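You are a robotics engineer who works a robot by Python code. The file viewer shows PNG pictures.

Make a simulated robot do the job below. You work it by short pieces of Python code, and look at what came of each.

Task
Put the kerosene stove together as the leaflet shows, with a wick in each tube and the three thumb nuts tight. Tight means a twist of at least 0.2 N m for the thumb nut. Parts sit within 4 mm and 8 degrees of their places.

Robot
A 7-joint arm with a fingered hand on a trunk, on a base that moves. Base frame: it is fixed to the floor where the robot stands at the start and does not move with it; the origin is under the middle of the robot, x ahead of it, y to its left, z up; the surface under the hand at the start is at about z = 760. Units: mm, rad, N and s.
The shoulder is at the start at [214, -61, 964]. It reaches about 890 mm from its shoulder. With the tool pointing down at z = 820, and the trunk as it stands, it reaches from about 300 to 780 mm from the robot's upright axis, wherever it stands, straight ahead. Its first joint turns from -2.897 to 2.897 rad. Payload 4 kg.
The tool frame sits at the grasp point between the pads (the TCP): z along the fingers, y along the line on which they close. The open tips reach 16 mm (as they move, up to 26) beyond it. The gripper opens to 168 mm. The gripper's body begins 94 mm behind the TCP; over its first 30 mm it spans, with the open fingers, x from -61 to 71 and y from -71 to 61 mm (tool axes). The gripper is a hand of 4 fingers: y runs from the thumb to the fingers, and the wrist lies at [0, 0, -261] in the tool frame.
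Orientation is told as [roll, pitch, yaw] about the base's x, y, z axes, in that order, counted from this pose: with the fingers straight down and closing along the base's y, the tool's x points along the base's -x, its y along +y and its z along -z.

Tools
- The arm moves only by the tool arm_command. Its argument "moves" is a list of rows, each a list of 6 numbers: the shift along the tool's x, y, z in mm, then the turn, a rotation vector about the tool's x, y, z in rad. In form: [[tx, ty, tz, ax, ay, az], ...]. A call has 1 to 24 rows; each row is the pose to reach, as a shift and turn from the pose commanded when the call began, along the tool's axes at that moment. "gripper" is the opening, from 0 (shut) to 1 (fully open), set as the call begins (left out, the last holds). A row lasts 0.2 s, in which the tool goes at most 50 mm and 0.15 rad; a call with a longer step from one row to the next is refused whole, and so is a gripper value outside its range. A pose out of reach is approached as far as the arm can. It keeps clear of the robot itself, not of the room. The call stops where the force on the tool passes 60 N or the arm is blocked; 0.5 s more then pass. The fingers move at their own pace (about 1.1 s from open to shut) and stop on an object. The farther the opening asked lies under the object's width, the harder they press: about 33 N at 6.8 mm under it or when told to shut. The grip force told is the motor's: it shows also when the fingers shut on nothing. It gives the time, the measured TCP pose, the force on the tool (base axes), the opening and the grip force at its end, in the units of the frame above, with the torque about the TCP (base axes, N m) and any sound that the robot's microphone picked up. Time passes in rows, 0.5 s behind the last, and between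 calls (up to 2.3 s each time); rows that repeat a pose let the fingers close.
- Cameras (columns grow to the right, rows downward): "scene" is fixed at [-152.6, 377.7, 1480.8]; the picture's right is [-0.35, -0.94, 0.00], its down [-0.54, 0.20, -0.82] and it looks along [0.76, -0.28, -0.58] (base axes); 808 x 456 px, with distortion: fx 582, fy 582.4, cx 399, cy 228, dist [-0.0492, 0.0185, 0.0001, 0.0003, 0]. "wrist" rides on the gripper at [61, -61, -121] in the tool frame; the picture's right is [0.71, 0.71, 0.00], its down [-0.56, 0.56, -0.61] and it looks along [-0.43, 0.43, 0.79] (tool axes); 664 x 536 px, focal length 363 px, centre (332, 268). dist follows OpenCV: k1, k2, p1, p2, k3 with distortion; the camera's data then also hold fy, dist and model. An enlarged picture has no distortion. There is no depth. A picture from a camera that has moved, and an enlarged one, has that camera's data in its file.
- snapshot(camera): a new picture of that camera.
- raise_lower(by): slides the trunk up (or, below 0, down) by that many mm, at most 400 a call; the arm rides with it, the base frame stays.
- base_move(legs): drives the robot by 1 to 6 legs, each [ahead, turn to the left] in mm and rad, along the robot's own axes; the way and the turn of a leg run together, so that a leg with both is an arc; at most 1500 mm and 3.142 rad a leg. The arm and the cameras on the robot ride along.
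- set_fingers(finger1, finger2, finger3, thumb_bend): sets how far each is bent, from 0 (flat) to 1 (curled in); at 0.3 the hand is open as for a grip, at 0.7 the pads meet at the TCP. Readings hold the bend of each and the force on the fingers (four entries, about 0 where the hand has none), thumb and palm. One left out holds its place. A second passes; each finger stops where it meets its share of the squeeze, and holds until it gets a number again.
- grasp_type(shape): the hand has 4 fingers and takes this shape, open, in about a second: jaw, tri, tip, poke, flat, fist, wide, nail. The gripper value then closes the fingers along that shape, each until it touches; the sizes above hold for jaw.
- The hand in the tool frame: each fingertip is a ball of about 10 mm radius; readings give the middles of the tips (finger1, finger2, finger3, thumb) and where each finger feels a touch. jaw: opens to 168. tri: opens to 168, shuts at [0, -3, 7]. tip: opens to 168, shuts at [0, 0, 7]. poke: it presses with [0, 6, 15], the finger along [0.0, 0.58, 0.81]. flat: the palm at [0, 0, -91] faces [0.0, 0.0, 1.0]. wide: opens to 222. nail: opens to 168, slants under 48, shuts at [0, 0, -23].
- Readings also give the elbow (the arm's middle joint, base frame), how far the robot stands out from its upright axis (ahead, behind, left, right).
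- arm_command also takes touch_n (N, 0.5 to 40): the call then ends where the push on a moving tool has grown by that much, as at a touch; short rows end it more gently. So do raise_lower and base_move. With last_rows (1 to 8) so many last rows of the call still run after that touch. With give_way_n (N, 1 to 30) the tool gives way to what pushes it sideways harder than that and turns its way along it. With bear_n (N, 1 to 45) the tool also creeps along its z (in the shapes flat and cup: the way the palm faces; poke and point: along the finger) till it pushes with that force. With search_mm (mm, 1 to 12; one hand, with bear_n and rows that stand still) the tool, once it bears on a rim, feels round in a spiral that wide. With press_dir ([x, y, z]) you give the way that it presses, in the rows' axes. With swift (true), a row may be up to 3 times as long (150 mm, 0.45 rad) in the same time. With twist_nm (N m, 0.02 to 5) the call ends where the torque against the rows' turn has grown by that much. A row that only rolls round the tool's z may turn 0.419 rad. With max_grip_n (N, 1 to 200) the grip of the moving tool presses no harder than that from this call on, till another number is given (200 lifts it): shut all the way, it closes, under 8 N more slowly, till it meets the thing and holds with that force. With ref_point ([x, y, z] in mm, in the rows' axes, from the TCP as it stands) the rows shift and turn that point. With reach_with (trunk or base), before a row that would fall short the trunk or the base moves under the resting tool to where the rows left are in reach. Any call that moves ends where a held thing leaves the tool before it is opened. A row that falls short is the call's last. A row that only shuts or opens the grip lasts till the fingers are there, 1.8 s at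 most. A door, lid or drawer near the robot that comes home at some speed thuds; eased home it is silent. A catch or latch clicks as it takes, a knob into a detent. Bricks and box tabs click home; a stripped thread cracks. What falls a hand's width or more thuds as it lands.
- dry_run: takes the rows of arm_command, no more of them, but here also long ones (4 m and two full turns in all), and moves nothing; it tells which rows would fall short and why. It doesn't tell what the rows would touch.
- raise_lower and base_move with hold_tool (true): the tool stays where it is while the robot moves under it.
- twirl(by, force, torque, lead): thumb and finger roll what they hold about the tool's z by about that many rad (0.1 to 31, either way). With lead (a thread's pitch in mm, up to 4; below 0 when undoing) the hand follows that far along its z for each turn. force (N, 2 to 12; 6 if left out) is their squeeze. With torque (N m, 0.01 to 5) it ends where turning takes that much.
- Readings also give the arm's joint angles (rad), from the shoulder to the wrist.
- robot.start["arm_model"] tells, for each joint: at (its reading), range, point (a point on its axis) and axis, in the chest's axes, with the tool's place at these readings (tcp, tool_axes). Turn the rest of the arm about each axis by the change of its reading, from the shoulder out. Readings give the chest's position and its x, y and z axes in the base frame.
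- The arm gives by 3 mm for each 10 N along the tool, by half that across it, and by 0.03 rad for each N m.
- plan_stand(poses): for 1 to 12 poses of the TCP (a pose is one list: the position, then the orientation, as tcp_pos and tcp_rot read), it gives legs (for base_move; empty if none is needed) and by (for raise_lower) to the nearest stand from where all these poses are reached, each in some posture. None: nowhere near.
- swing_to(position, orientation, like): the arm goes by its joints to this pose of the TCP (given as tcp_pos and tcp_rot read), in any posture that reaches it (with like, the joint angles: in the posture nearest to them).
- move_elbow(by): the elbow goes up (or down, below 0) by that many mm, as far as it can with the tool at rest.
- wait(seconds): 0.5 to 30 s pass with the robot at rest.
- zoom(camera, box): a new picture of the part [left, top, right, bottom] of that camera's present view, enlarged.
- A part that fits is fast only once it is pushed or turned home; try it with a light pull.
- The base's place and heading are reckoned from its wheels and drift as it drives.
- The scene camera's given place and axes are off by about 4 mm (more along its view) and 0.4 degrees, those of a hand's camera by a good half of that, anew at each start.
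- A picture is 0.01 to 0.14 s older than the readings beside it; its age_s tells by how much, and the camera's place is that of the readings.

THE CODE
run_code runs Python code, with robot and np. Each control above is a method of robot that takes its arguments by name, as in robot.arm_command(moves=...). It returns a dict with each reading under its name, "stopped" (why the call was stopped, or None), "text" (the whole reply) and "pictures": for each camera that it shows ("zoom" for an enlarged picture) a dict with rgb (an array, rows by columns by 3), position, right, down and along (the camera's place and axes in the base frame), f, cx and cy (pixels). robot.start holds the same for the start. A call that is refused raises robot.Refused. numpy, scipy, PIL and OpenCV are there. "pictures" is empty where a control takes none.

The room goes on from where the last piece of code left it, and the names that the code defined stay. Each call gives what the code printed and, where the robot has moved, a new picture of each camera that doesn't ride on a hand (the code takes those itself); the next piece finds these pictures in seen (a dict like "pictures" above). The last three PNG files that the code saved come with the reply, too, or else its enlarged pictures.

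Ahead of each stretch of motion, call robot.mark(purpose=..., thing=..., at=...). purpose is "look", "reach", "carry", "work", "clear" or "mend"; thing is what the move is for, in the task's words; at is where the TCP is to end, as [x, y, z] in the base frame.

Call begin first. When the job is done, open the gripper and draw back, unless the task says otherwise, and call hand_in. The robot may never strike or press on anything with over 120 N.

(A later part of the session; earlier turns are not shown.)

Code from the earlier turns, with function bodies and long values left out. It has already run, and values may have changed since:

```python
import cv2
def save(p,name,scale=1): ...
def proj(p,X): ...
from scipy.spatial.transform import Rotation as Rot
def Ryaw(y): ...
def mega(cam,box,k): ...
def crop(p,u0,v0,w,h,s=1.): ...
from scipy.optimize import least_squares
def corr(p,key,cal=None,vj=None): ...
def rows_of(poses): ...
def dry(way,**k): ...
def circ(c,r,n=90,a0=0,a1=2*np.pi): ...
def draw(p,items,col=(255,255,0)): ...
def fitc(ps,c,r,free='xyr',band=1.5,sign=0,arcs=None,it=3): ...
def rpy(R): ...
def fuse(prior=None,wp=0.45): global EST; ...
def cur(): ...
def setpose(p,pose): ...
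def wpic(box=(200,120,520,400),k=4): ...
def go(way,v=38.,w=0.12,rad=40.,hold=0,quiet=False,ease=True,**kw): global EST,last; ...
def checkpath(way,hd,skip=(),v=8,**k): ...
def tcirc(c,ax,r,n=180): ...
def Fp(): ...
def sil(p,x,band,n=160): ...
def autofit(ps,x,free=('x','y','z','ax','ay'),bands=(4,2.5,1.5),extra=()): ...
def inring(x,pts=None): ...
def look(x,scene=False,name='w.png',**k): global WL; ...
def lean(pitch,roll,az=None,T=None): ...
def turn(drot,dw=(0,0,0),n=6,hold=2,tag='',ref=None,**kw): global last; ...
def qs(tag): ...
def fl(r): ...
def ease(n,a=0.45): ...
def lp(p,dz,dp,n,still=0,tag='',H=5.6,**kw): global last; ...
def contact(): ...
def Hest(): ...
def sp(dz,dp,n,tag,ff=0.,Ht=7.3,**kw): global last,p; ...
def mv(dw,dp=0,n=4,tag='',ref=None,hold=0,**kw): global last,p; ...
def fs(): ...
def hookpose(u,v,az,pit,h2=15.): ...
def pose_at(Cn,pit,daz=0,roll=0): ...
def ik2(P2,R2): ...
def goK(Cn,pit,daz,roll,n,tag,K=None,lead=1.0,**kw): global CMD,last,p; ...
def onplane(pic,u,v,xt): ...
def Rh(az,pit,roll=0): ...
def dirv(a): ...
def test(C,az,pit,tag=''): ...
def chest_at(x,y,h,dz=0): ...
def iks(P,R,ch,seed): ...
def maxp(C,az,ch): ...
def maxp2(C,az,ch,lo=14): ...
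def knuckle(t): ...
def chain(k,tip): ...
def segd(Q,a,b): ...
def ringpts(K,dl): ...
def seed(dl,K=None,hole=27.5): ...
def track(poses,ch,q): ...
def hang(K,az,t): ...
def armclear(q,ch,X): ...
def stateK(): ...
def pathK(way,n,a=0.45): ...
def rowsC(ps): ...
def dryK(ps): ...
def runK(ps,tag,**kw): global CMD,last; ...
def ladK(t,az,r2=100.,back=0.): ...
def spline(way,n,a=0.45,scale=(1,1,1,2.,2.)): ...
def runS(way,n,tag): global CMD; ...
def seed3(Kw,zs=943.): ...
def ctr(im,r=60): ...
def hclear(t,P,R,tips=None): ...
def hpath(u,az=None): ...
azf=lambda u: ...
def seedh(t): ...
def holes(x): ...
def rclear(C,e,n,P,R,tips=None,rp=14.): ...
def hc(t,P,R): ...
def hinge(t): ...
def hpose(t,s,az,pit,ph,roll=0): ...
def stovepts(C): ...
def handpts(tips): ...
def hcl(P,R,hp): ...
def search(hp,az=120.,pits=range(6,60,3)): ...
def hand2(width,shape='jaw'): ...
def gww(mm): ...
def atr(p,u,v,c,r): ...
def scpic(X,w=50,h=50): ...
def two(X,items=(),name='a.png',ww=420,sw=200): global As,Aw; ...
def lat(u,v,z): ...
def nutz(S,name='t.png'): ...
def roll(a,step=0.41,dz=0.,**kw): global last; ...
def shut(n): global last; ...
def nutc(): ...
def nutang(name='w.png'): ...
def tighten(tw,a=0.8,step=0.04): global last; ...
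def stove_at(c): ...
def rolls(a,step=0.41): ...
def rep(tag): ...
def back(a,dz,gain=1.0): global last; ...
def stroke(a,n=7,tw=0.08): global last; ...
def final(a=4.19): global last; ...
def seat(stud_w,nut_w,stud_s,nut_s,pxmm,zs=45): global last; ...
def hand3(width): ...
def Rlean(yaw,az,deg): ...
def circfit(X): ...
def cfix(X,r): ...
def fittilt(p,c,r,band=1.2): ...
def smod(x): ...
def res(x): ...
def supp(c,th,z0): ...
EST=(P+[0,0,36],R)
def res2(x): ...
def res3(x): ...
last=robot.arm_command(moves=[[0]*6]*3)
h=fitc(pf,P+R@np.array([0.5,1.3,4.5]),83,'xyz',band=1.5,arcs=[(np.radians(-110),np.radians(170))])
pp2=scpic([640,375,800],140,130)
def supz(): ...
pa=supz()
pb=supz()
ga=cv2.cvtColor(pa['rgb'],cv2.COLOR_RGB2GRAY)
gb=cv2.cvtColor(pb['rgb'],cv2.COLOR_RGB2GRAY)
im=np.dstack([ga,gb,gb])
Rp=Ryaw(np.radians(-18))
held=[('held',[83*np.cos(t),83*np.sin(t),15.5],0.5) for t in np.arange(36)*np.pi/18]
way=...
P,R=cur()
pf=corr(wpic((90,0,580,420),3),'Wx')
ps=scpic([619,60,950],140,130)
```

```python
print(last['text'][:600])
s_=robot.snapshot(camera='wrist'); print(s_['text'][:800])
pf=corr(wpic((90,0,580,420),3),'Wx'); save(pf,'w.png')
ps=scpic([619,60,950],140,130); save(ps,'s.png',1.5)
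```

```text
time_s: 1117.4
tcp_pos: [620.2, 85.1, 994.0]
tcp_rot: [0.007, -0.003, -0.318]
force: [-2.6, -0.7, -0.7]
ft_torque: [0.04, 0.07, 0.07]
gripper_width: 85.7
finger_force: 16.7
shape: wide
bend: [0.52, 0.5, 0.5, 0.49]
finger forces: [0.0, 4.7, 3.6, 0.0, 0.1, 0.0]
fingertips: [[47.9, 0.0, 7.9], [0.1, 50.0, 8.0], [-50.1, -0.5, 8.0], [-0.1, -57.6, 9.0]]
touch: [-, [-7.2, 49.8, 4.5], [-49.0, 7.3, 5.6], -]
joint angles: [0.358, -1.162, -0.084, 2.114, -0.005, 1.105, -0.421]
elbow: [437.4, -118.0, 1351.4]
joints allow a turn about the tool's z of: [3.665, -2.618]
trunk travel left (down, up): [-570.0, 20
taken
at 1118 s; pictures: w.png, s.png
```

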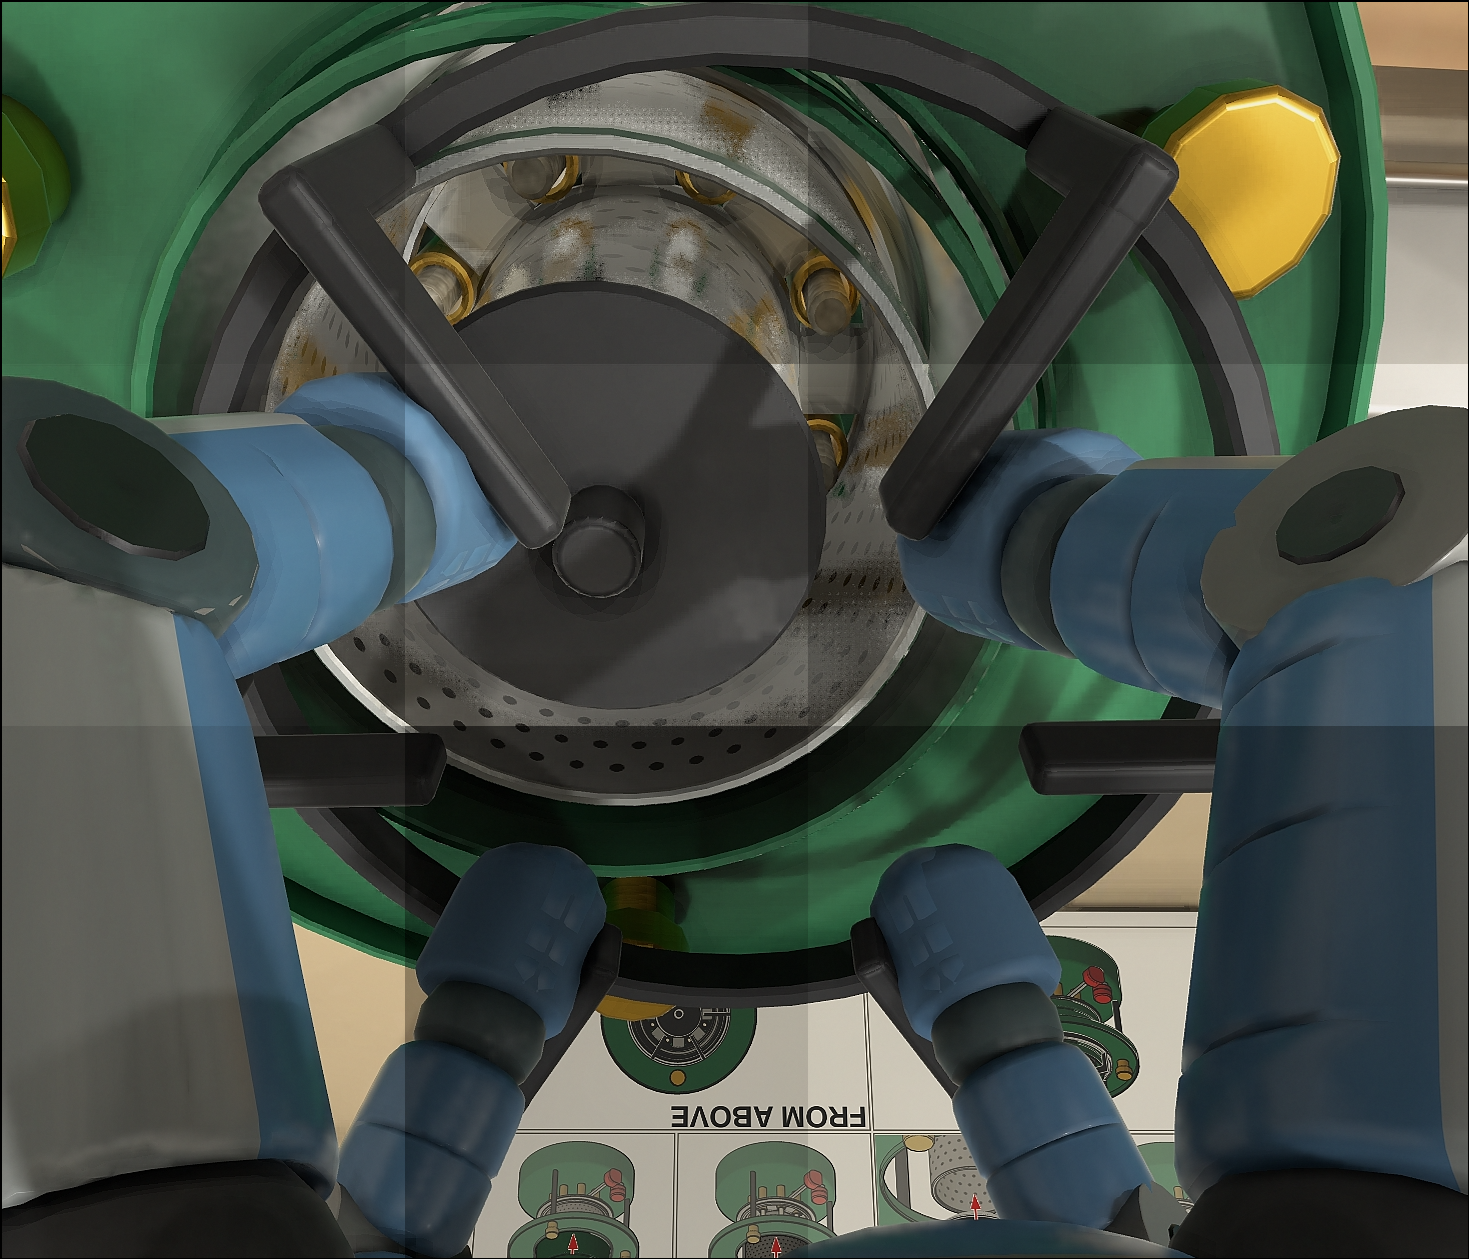

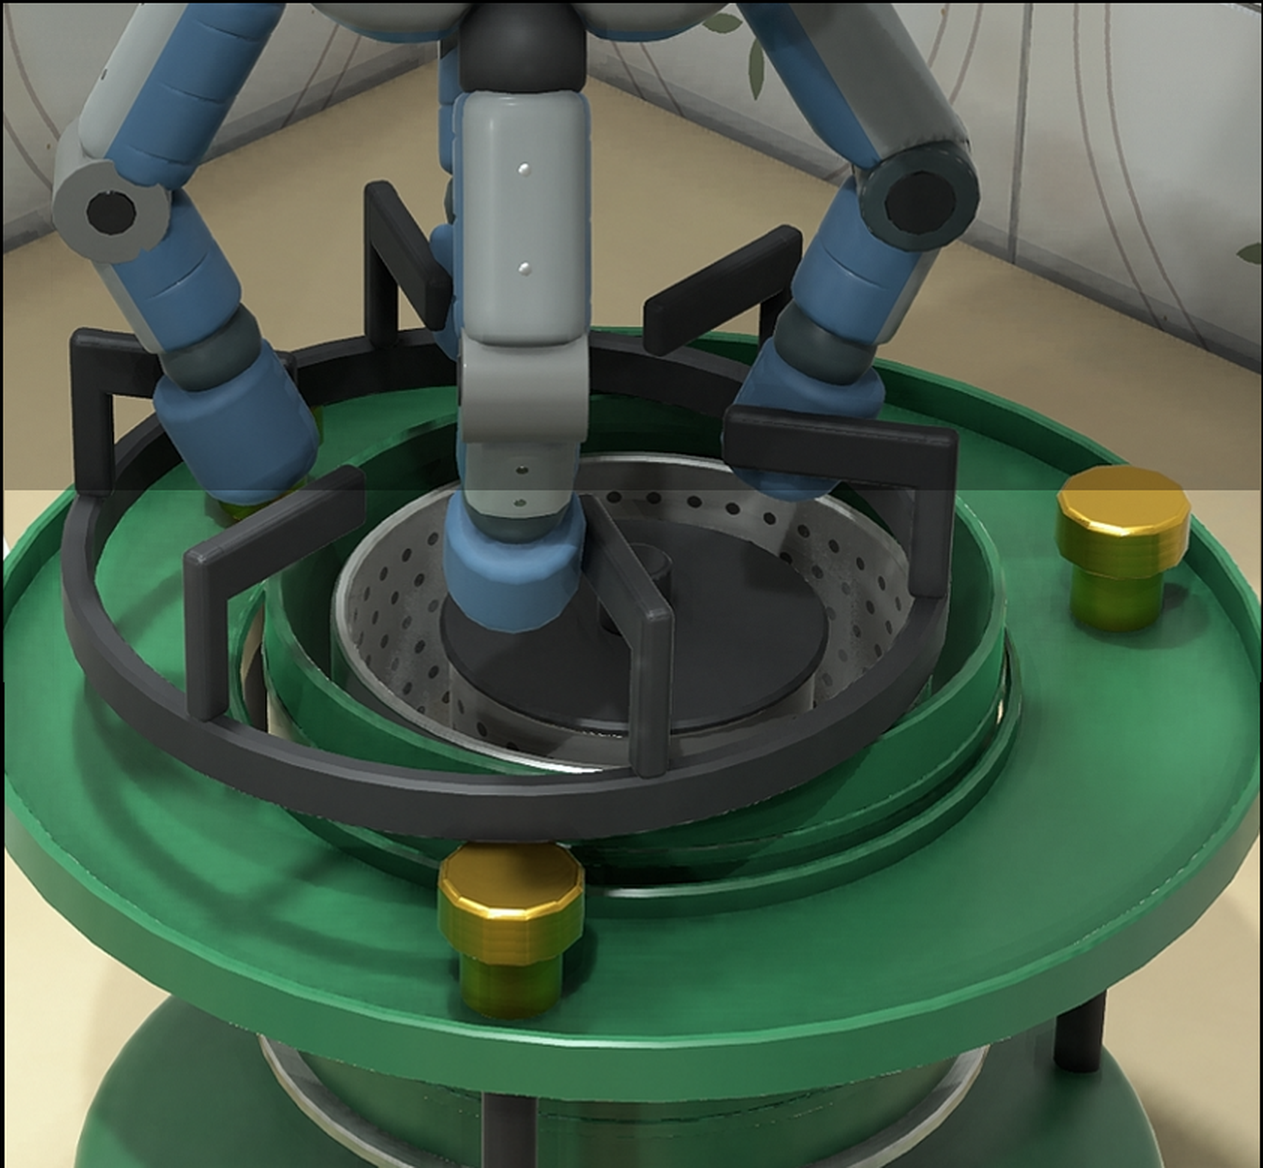

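```python
P,R=cur()
sq=crop(ps,0,0,ps['rgb'].shape[1],ps['rgb'].shape[0],1.5)
def smod6(x):
    Q=Rot.from_rotvec([x[4],x[5],0]).as_matrix(); a=x[3]-np.arange(6)*np.pi/3; e=np.stack([np.cos(a),np.sin(a),0*a],1)
    f=lambda r,h: x[:3]+(r*e+[0,0,h])@Q.T
    return f(81.34,43.9),f(41.5,43.9),Q
so={0:(377,185),1:(790,228),2:(948,432),3:(652,610),4:(195,556),5:(80,334)}
si={0:(435,283),1:(655,304),2:(732,411),3:(588,500),4:(353,470)}
wo={2:(283,190),3:(1156,170)}; wi={2:(538,532),3:(910,523),1:(427,790),4:(1043,778)}
def rs(x):
    A,B,Q=smod6(x); return np.concatenate([proj(sq,A[k])-v for k,v in so.items()]+[proj(sq,B[k])-v for k,v in si.items()])
s1=least_squares(rs,[620,87,953,-.05,0,0]); print('scene',s1.x,np.degrees(s1.x[3:]),np.sqrt(np.mean(s1.fun**2)))
def rw(x):
    x=np.r_[x,s1.x[4:]]; A,B,Q=smod6(x); return np.concatenate([proj(pf,A[k])-v for k,v in wo.items()]+[proj(pf,B[k])-v for k,v in wi.items()])
s2=least_squares(rw,[620,87,953,-.05]); print('wrist',s2.x,np.degrees(s2.x[3]),np.sqrt(np.mean(s2.fun**2)))
print('in tool',R.T@(s2.x[:3]-P))
h=fitc(pf,s2.x[:3]+[0,0,9.4],83,'xyz',band=1.5,arcs=[(np.radians(180),np.radians(235))]); print(h)
print('outer',fitc(pf,[617,59.5,947.5],56.3,'xy',band=2.5)); print('disc',fitc(pf,[616.5,58.5,945],36.5,'xyz',band=2.5))
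print('drum',fitc(pf,[617.5,60,953.3],69.3,'xy',band=2.5))
A,B,Q=smod6(np.r_[s2.x,s1.x[4:]])
save(draw(pf,list(A)+list(B)+[tcirc(s2.x[:3]+Q[:,2]*9.4,Q[:,2],83),tcirc(s2.x[:3],Q[:,2],77.2),circ([617.5,60,953.3],69.3)]),'w.png')
```

```text
scene [620.14  85.18 954.39  -0.03   0.01   0.  ] [-1.99  0.32  0.02] 2.421333983367268
wrist [618.96  84.84 954.4   -0.03] -1.7264289227079048 2.185352027780942
in tool [ 1.37 -0.77 40.3 ]
(array([619.54,  83.75, 973.05,  83.  ]), 0.12, 51)
outer (array([617.85,  60.45, 947.5 ,  56.3 ]), 0.11, 70)
disc (array([616.45,  60.  , 945.66,  36.5 ]), 0.08, 71)
drum (array([618.71,  59.91, 953.3 ,  69.3 ]), 0.42, 67)
at 1118 s; pictures: w.png
```

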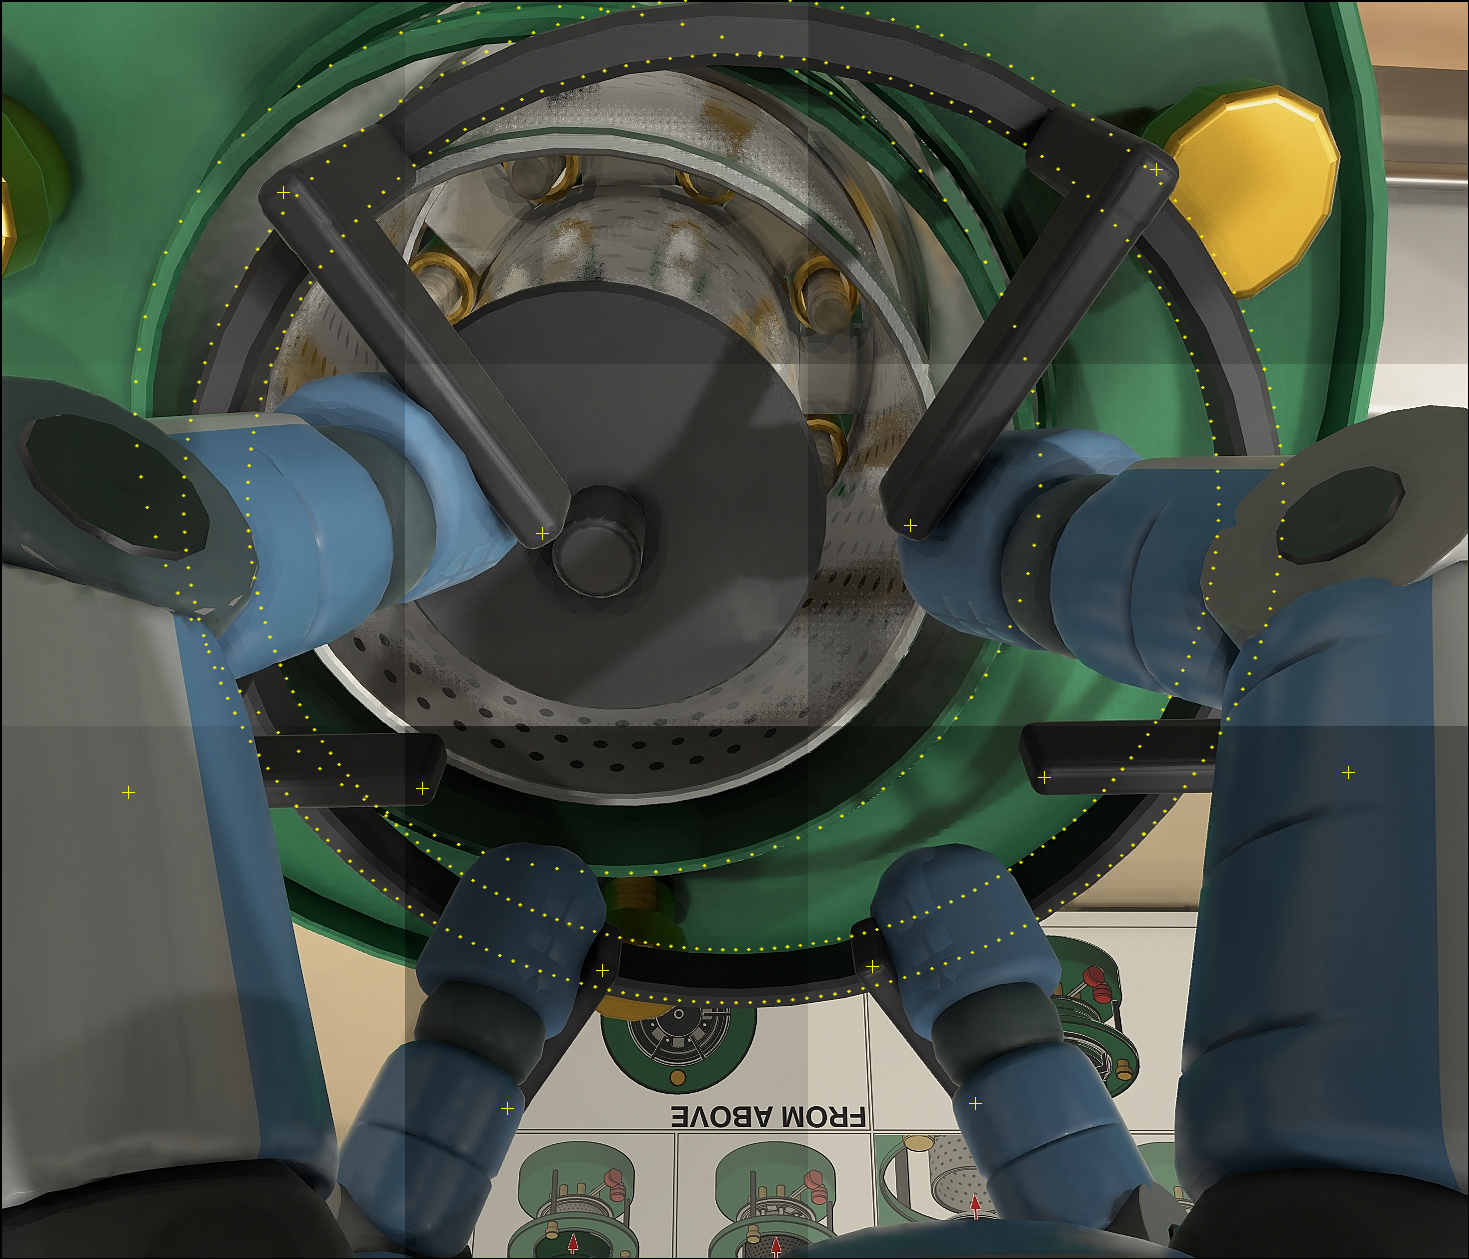

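```python
robot.mark(purpose='mend',thing='pan support',at=[618.5,60,967.])
last=robot.arm_command(moves=[[0]*6]*3,gripper=gww(69),max_grip_n=18); fuse(EST[0])
print(last['text'][:620])
P,R=cur()
pf=corr(wpic((90,0,580,420),3),'Wx'); save(pf,'w.png')
ps=scpic([619,60,950],140,130); save(ps,'s.png',1.5)
```

```text
time_s: 1118.5
tcp_pos: [620.7, 86.6, 995.7]
tcp_rot: [0.012, -0.001, -0.318]
force: [-0.6, 1.1, -0.4]
mean force: [0.55, -0.44, 0.16]
ft_torque: [-0.03, -0.01, 0.02]
gripper_width: 73.1
finger_force: 0.1
shape: wide
bend: [0.55, 0.55, 0.51, 0.52]
finger forces: [0.3, 0.4, 0.2, 0.0, 0.2, 0.1]
fingertips: [[41.9, 0.2, 6.4], [0.2, 42.4, 5.6], [-48.9, 0.2, 7.8], [-0.6, -48.9, 6.6]]
touch: [[39.3, -8.4, 6.8], [-8.8, 41.5, 5.9], -, -]
joint angles: [0.358, -1.159, -0.082, 2.108, -0.012, 1.105, -0.417]
elbow: [436.2, -116.5, 1349.8]
joints allow a turn about the tool's z of: [3.665, -2.618]
trunk travel left (down, up)
at 1118 s; pictures: scene, w.png, s.png
```

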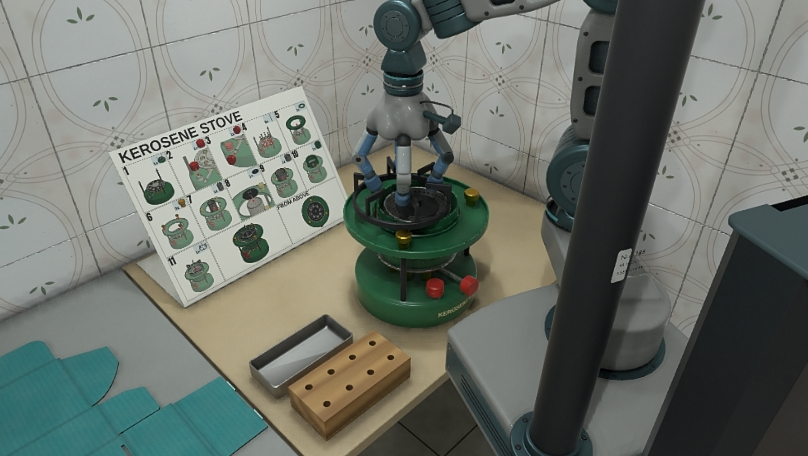

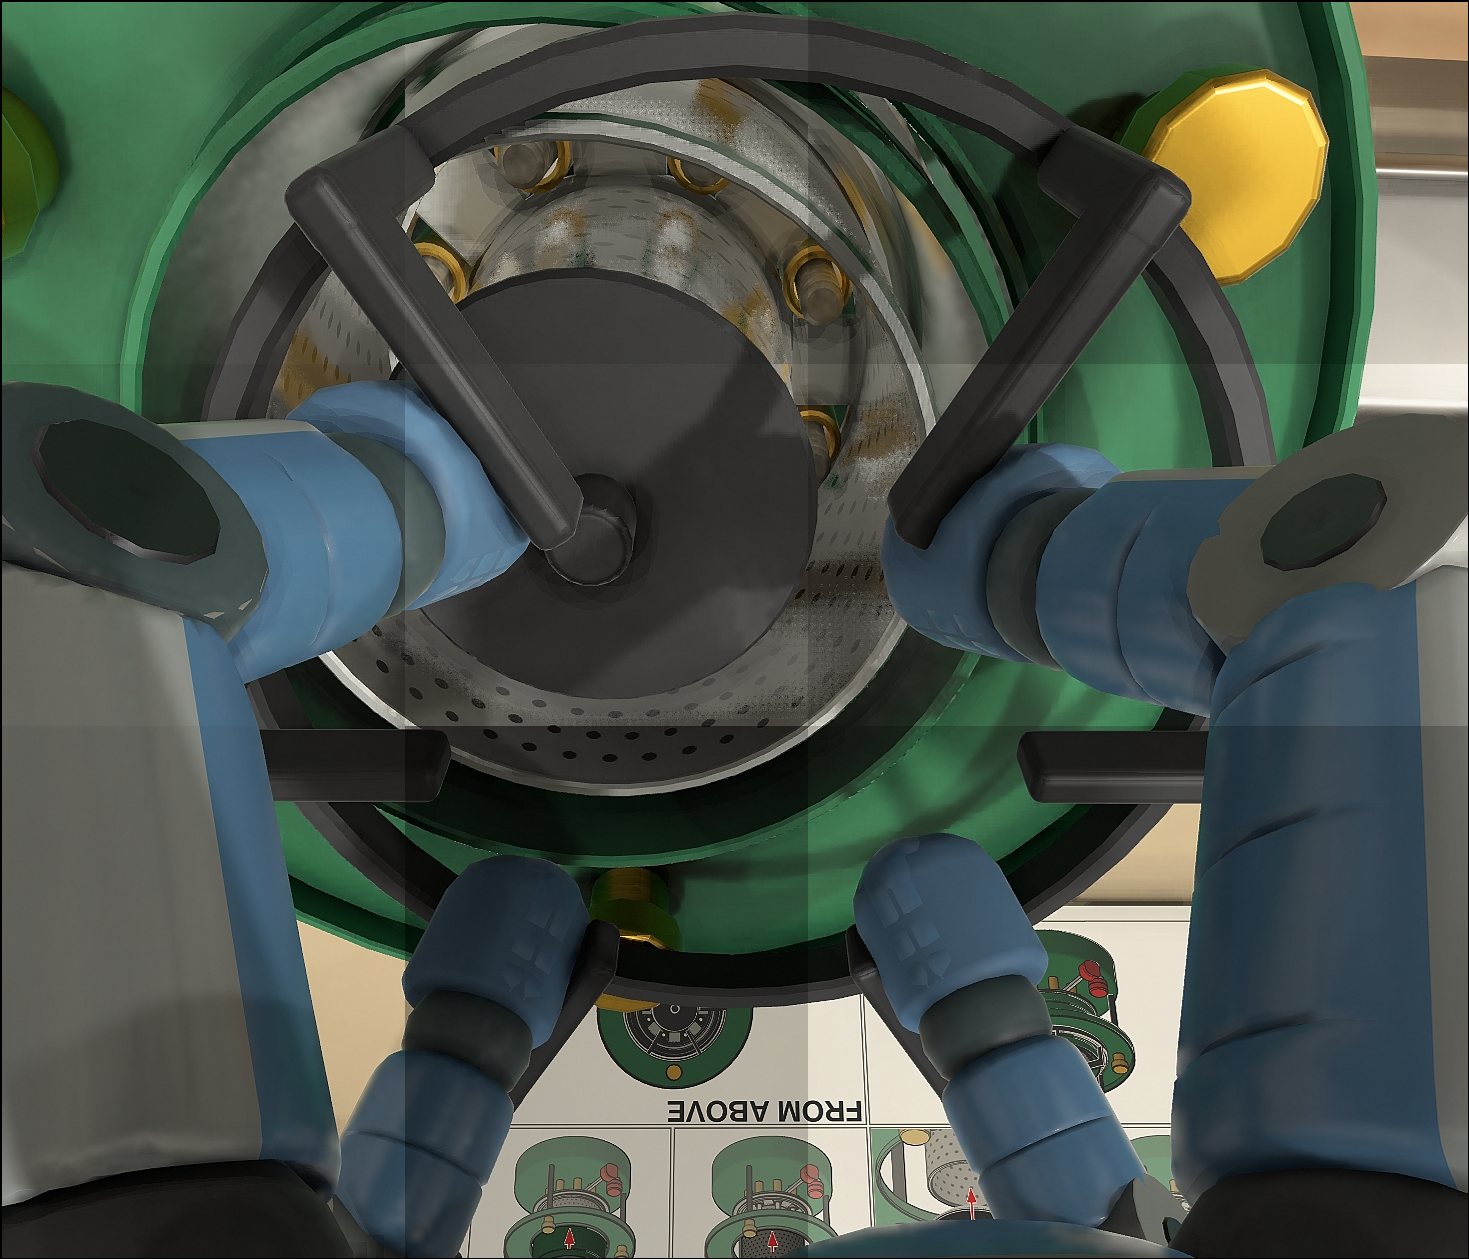

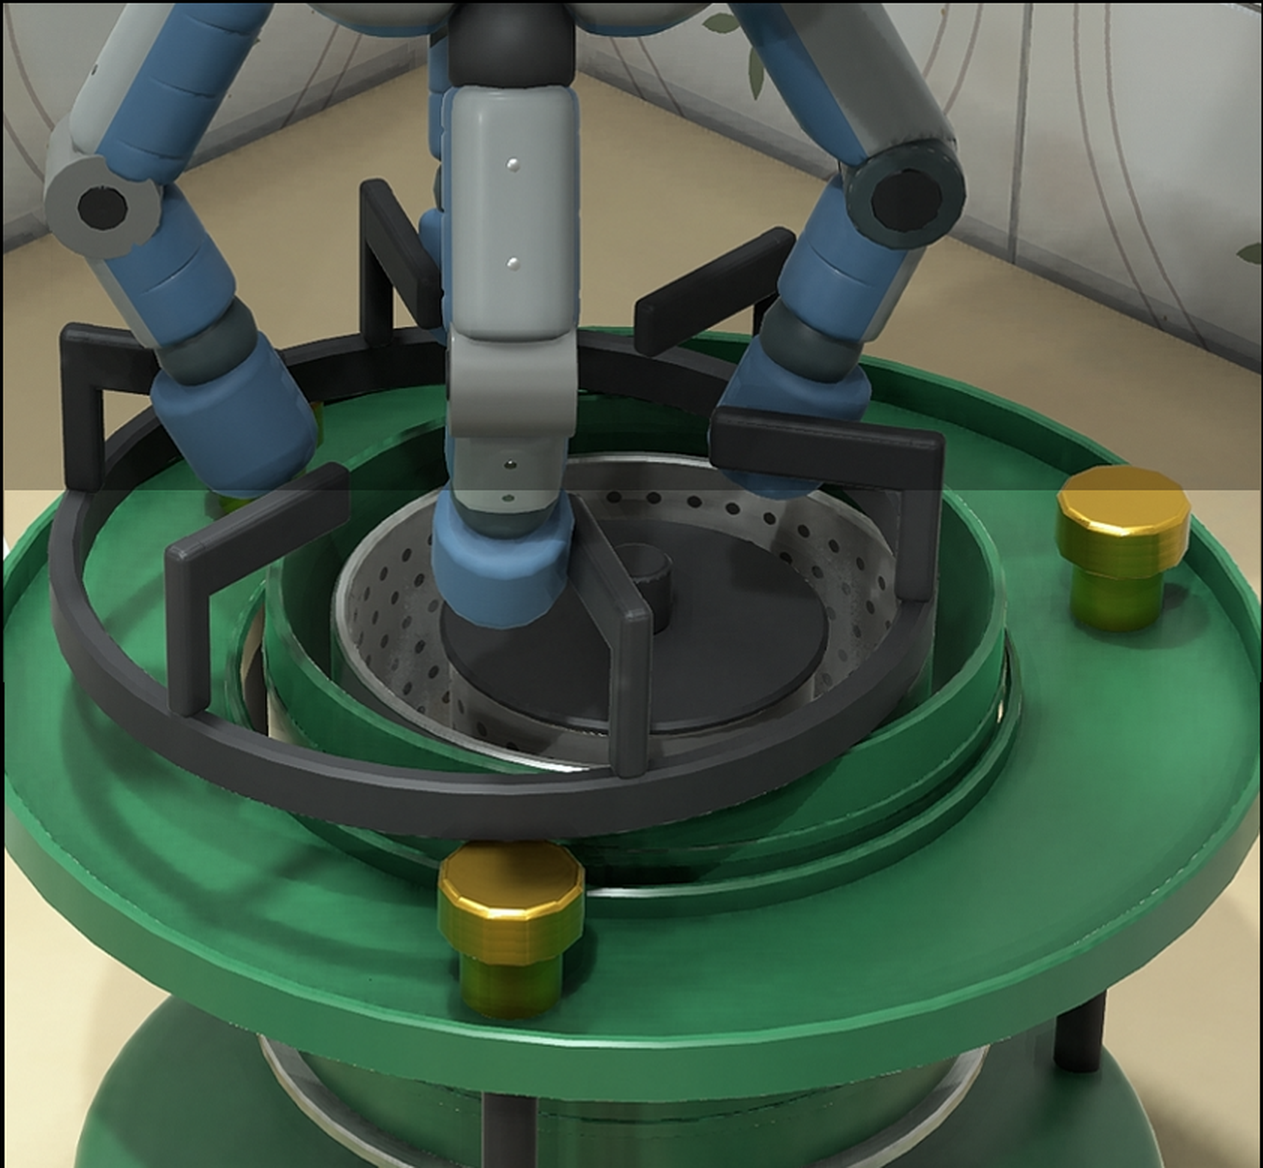

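```python
P,R=cur()
wo={2:(310,191),3:(1166,192)}; wi={2:(555,531),3:(912,530),1:(430,786),4:(1042,786)}
s1.x[4:]=0
s2=least_squares(rw,[620,87,953,-.05]); print('wrist',s2.x,np.degrees(s2.x[3]),np.sqrt(np.mean(s2.fun**2)),'tool',R.T@(s2.x[:3]-P), rpy(R))
sq=crop(ps,0,0,ps['rgb'].shape[1],ps['rgb'].shape[0],1.5)
so={0:(372,184),1:(782,231),2:(935,437),3:(633,612),4:(175,550),5:(71,328)}
si={0:(428,281),1:(646,304),2:(720,413),3:(575,499),4:(337,468)}
s1=least_squares(rs,[620,87,953,-.05,0,0]); print('scene',s1.x,np.degrees(s1.x[3:]),np.sqrt(np.mean(s1.fun**2)))
print('ring outer lip scene',fitc(ps,[616,62,935],124.7,'xy',band=2.5))
print('inner lip scene',fitc(ps,[616,62,932.4],75.3,'xy',band=1.5,arcs=[(np.radians(150),np.radians(265))]))
print('drum scene',fitc(ps,[616,62,952.5],69.3,'xy',band=1.5,arcs=[(np.radians(100),np.radians(290))]))
print('outer',fitc(pf,[617,59.5,947.5],56.3,'xy',band=2.5)); print('disc',fitc(pf,[616.5,58.5,945],36.5,'xyz',band=2.5))
print('ring outer wrist',fitc(pf,[617.5,60,935],124.7,'xy',band=2.5,arcs=[(np.radians(10),np.radians(170))]))
save(draw(pf,[circ([617.5,60,935],124.7),circ([617.5,60,932.4],75.3)]),'w.png')
```

```text
wrist [620.39  86.21 953.35  -0.05] -3.1346859331671846 2.5885066632888187 tool [ 0.59 -0.02 41.95] [0.0120642085833354, 0.00022887256722792237, -0.3179786438769488]
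scene [620.27  87.71 954.95  -0.05   0.01  -0.  ] [-2.86  0.65 -0.04] 2.7031850151557393
ring outer lip scene (array([616.56,  60.79, 935.  , 124.7 ]), 0.61, 31)
inner lip scene (array([618.48,  61.24, 932.4 ,  75.3 ]), 0.1, 72)
drum scene (array([616.56,  62.21, 952.5 ,  69.3 ]), 0.34, 45)
outer (array([617.28,  59.09, 947.5 ,  56.3 ]), 0.32, 68)
disc (array([616.19,  59.01, 945.05,  36.5 ]), 0.06, 71)
ring outer wrist (array([617.35,  60.09, 935.  , 124.7 ]), 0.33, 43)
at 1118 s; pictures: w.png
```

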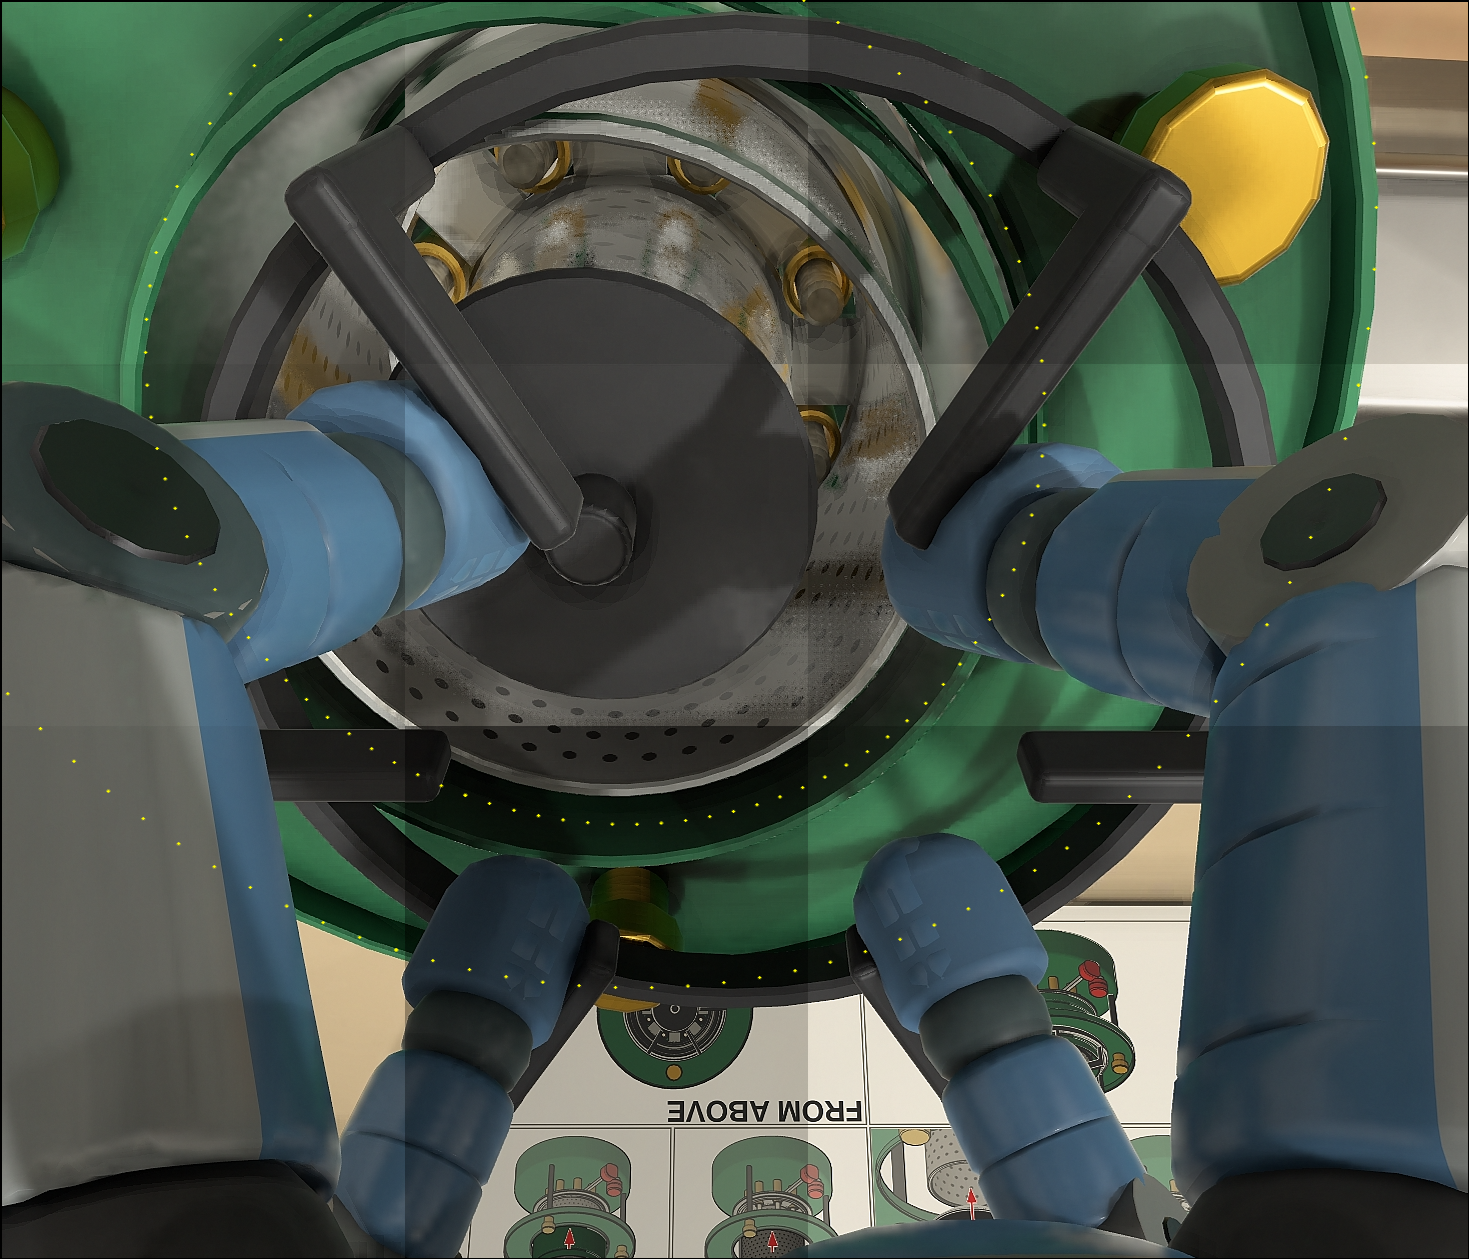

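```python
P,R=cur()
Rp=Ryaw(np.radians(-18.1))
G=np.array([620.4,86.2,0])+Rp@np.array([-1.0,-0.8,0])
poses=[(P,R)]*3+[(np.array([G[0],G[1],z]),Rp) for z in (993,987,980,974,970.5,968.6)]
last=robot.arm_command(moves=rows_of(poses),gripper=gww(178),touch_n=3); EST=poses[-1]; fuse(None if last['stopped'] else EST[0])
print(last['text'][:520],last['stopped'])
P,R=cur()
pf=corr(setpose(mega('wrist',[0,0,664,536],2),cur()),'Wx'); save(pf,'w.png')
h=fitc(pf,[620.4,86.2,963.5],83,'xyz',band=1.5,arcs=[(np.radians(-110),np.radians(170))]); print(h,R.T@(h[0][:3]-P))
ps=scpic([619,70,950],150,130); save(ps,'s.png',1.5)
```

```text
time_s: 1121.7
tcp_pos: [620.1, 83.8, 967.6]
tcp_rot: [-0.001, 0.001, -0.317]
force: [-0.5, 0.7, 0.6]
ft_torque: [0.01, 0.05, 0.0]
gripper_width: 177.1
finger_force: 0.0
shape: wide
bend: [0.26, 0.26, 0.26, 0.25]
finger forces: [0.3, 0.1, 0.0, 0.1, 0.0, 0.1]
fingertips: [[98.8, 0.2, 3.4], [0.0, 98.2, 4.8], [-97.4, -0.2, 3.5], [0.3, -97.5, 3.8]]
touch: [[99.4, -0.1, 13.0], -, -, -]
joint angles: [0.358, -1.161, -0.035, 2.161, 0.0, 1.016, -0.426]
elbow: [446.8, -109.8, 1345.8]
joints allow a turn about the tool's z o None
(array([619.94,  87.23, 962.95,  83.  ]), 0.29, 53) [1.92 2.02 4.96]
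at 1122 s; pictures: scene, w.png, s.png
```

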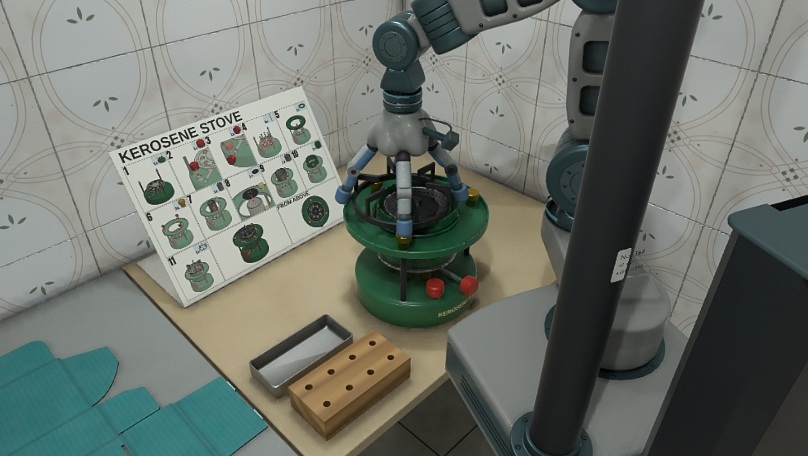

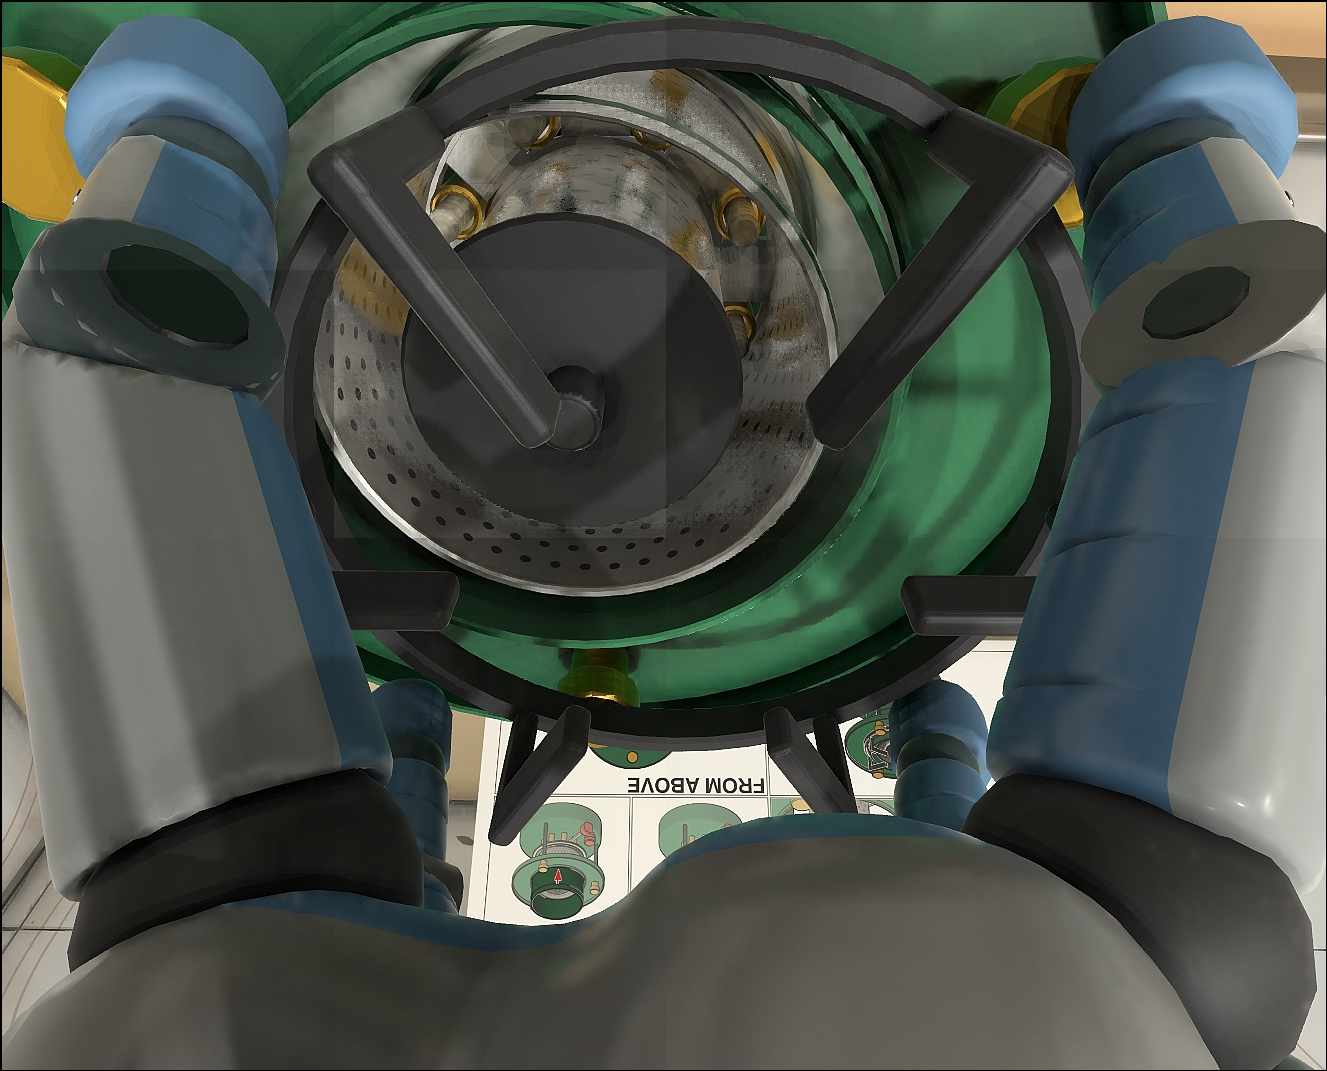

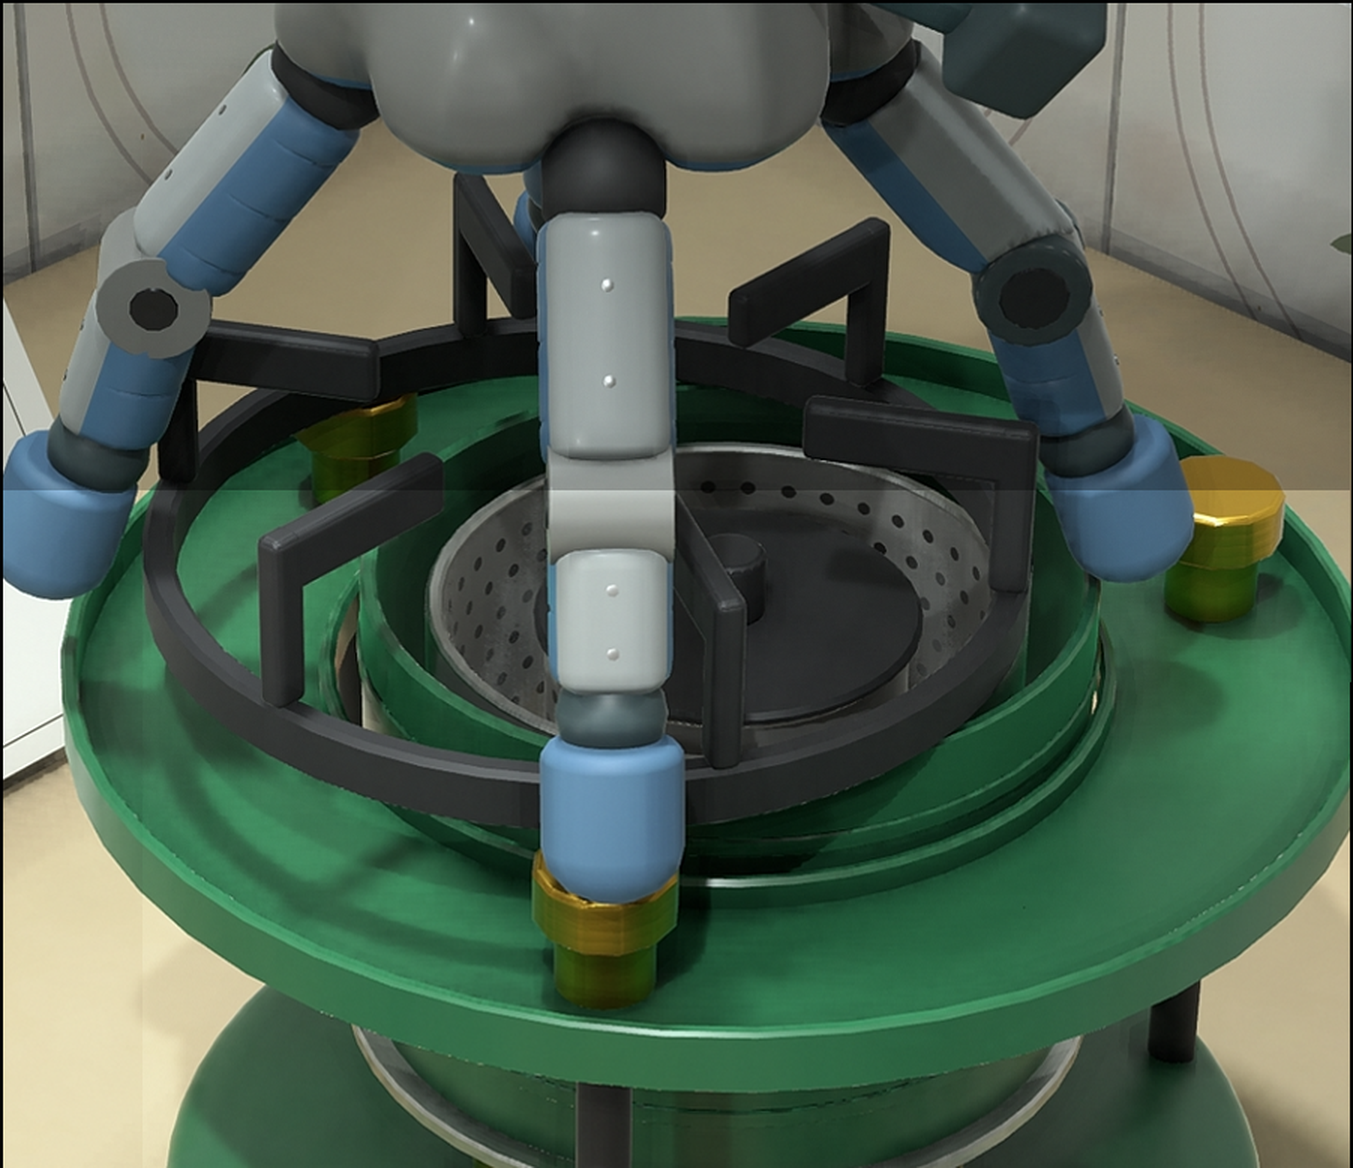

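```python
last=robot.arm_command(moves=[[0]*6]*5,gripper=0.,max_grip_n=16); fuse(EST[0])
print(last['text'][:560],last['stopped'])
P,R=cur()
pf=corr(setpose(mega('wrist',[0,0,664,536],2),cur()),'Wx'); save(pf,'w.png')
h=fitc(pf,[620.4,86.2,963.2],83,'xyz',band=1.5,arcs=[(np.radians(-110),np.radians(170))]); print(h,R.T@(h[0][:3]-P))
print('outer',fitc(pf,[617,59.5,947.5],56.3,'xy',band=2.5)); print('disc',fitc(pf,[616.5,58.5,945],36.5,'xyz',band=2.5))
print('drum',fitc(pf,[617.5,60,953.3],69.3,'xy',band=2.5))
ps=scpic([619,70,950],150,130); save(ps,'s.png',1.5)
```

```text
time_s: 1123.3
tcp_pos: [622.5, 84.2, 968.6]
tcp_rot: [-0.001, 0.003, -0.317]
force: [0.4, -1.5, 4.1]
mean force: [0.05, -0.05, 3.05]
ft_torque: [0.0, 0.09, -0.02]
gripper_width: 161.5
finger_force: 16.0
shape: wide
bend: [0.31, 0.31, 0.32, 0.32]
finger forces: [14.9, 15.5, 14.2, 0.0, 14.5, 0.0]
fingertips: [[91.2, -0.7, 6.7], [0.7, 91.4, 7.4], [-88.8, -0.3, 7.1], [-0.3, -89.1, 7.1]]
touch: [[84.0, 1.9, 3.2], [0.9, 84.5, 3.1], [-82.7, 1.4, 4.3], [1.2, -82.7, 4.7]]
joint angles: [0.358, -1.159, -0.035, 2.155, -0.003, 1.021, -0.426]
elbow: [446.8, -109.8,  None
(array([620.17,  85.6 , 963.  ,  83.  ]), 0.23, 53) [1.5  0.28 5.39]
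outer (array([616.38,  60.04, 947.5 ,  56.3 ]), 0.18, 71)
disc (array([615.97,  59.75, 944.25,  36.5 ]), 0.07, 72)
drum (array([617.18,  59.17, 953.3 ,  69.3 ]), 0.23, 61)
at 1123 s; pictures: scene, w.png, s.png
```

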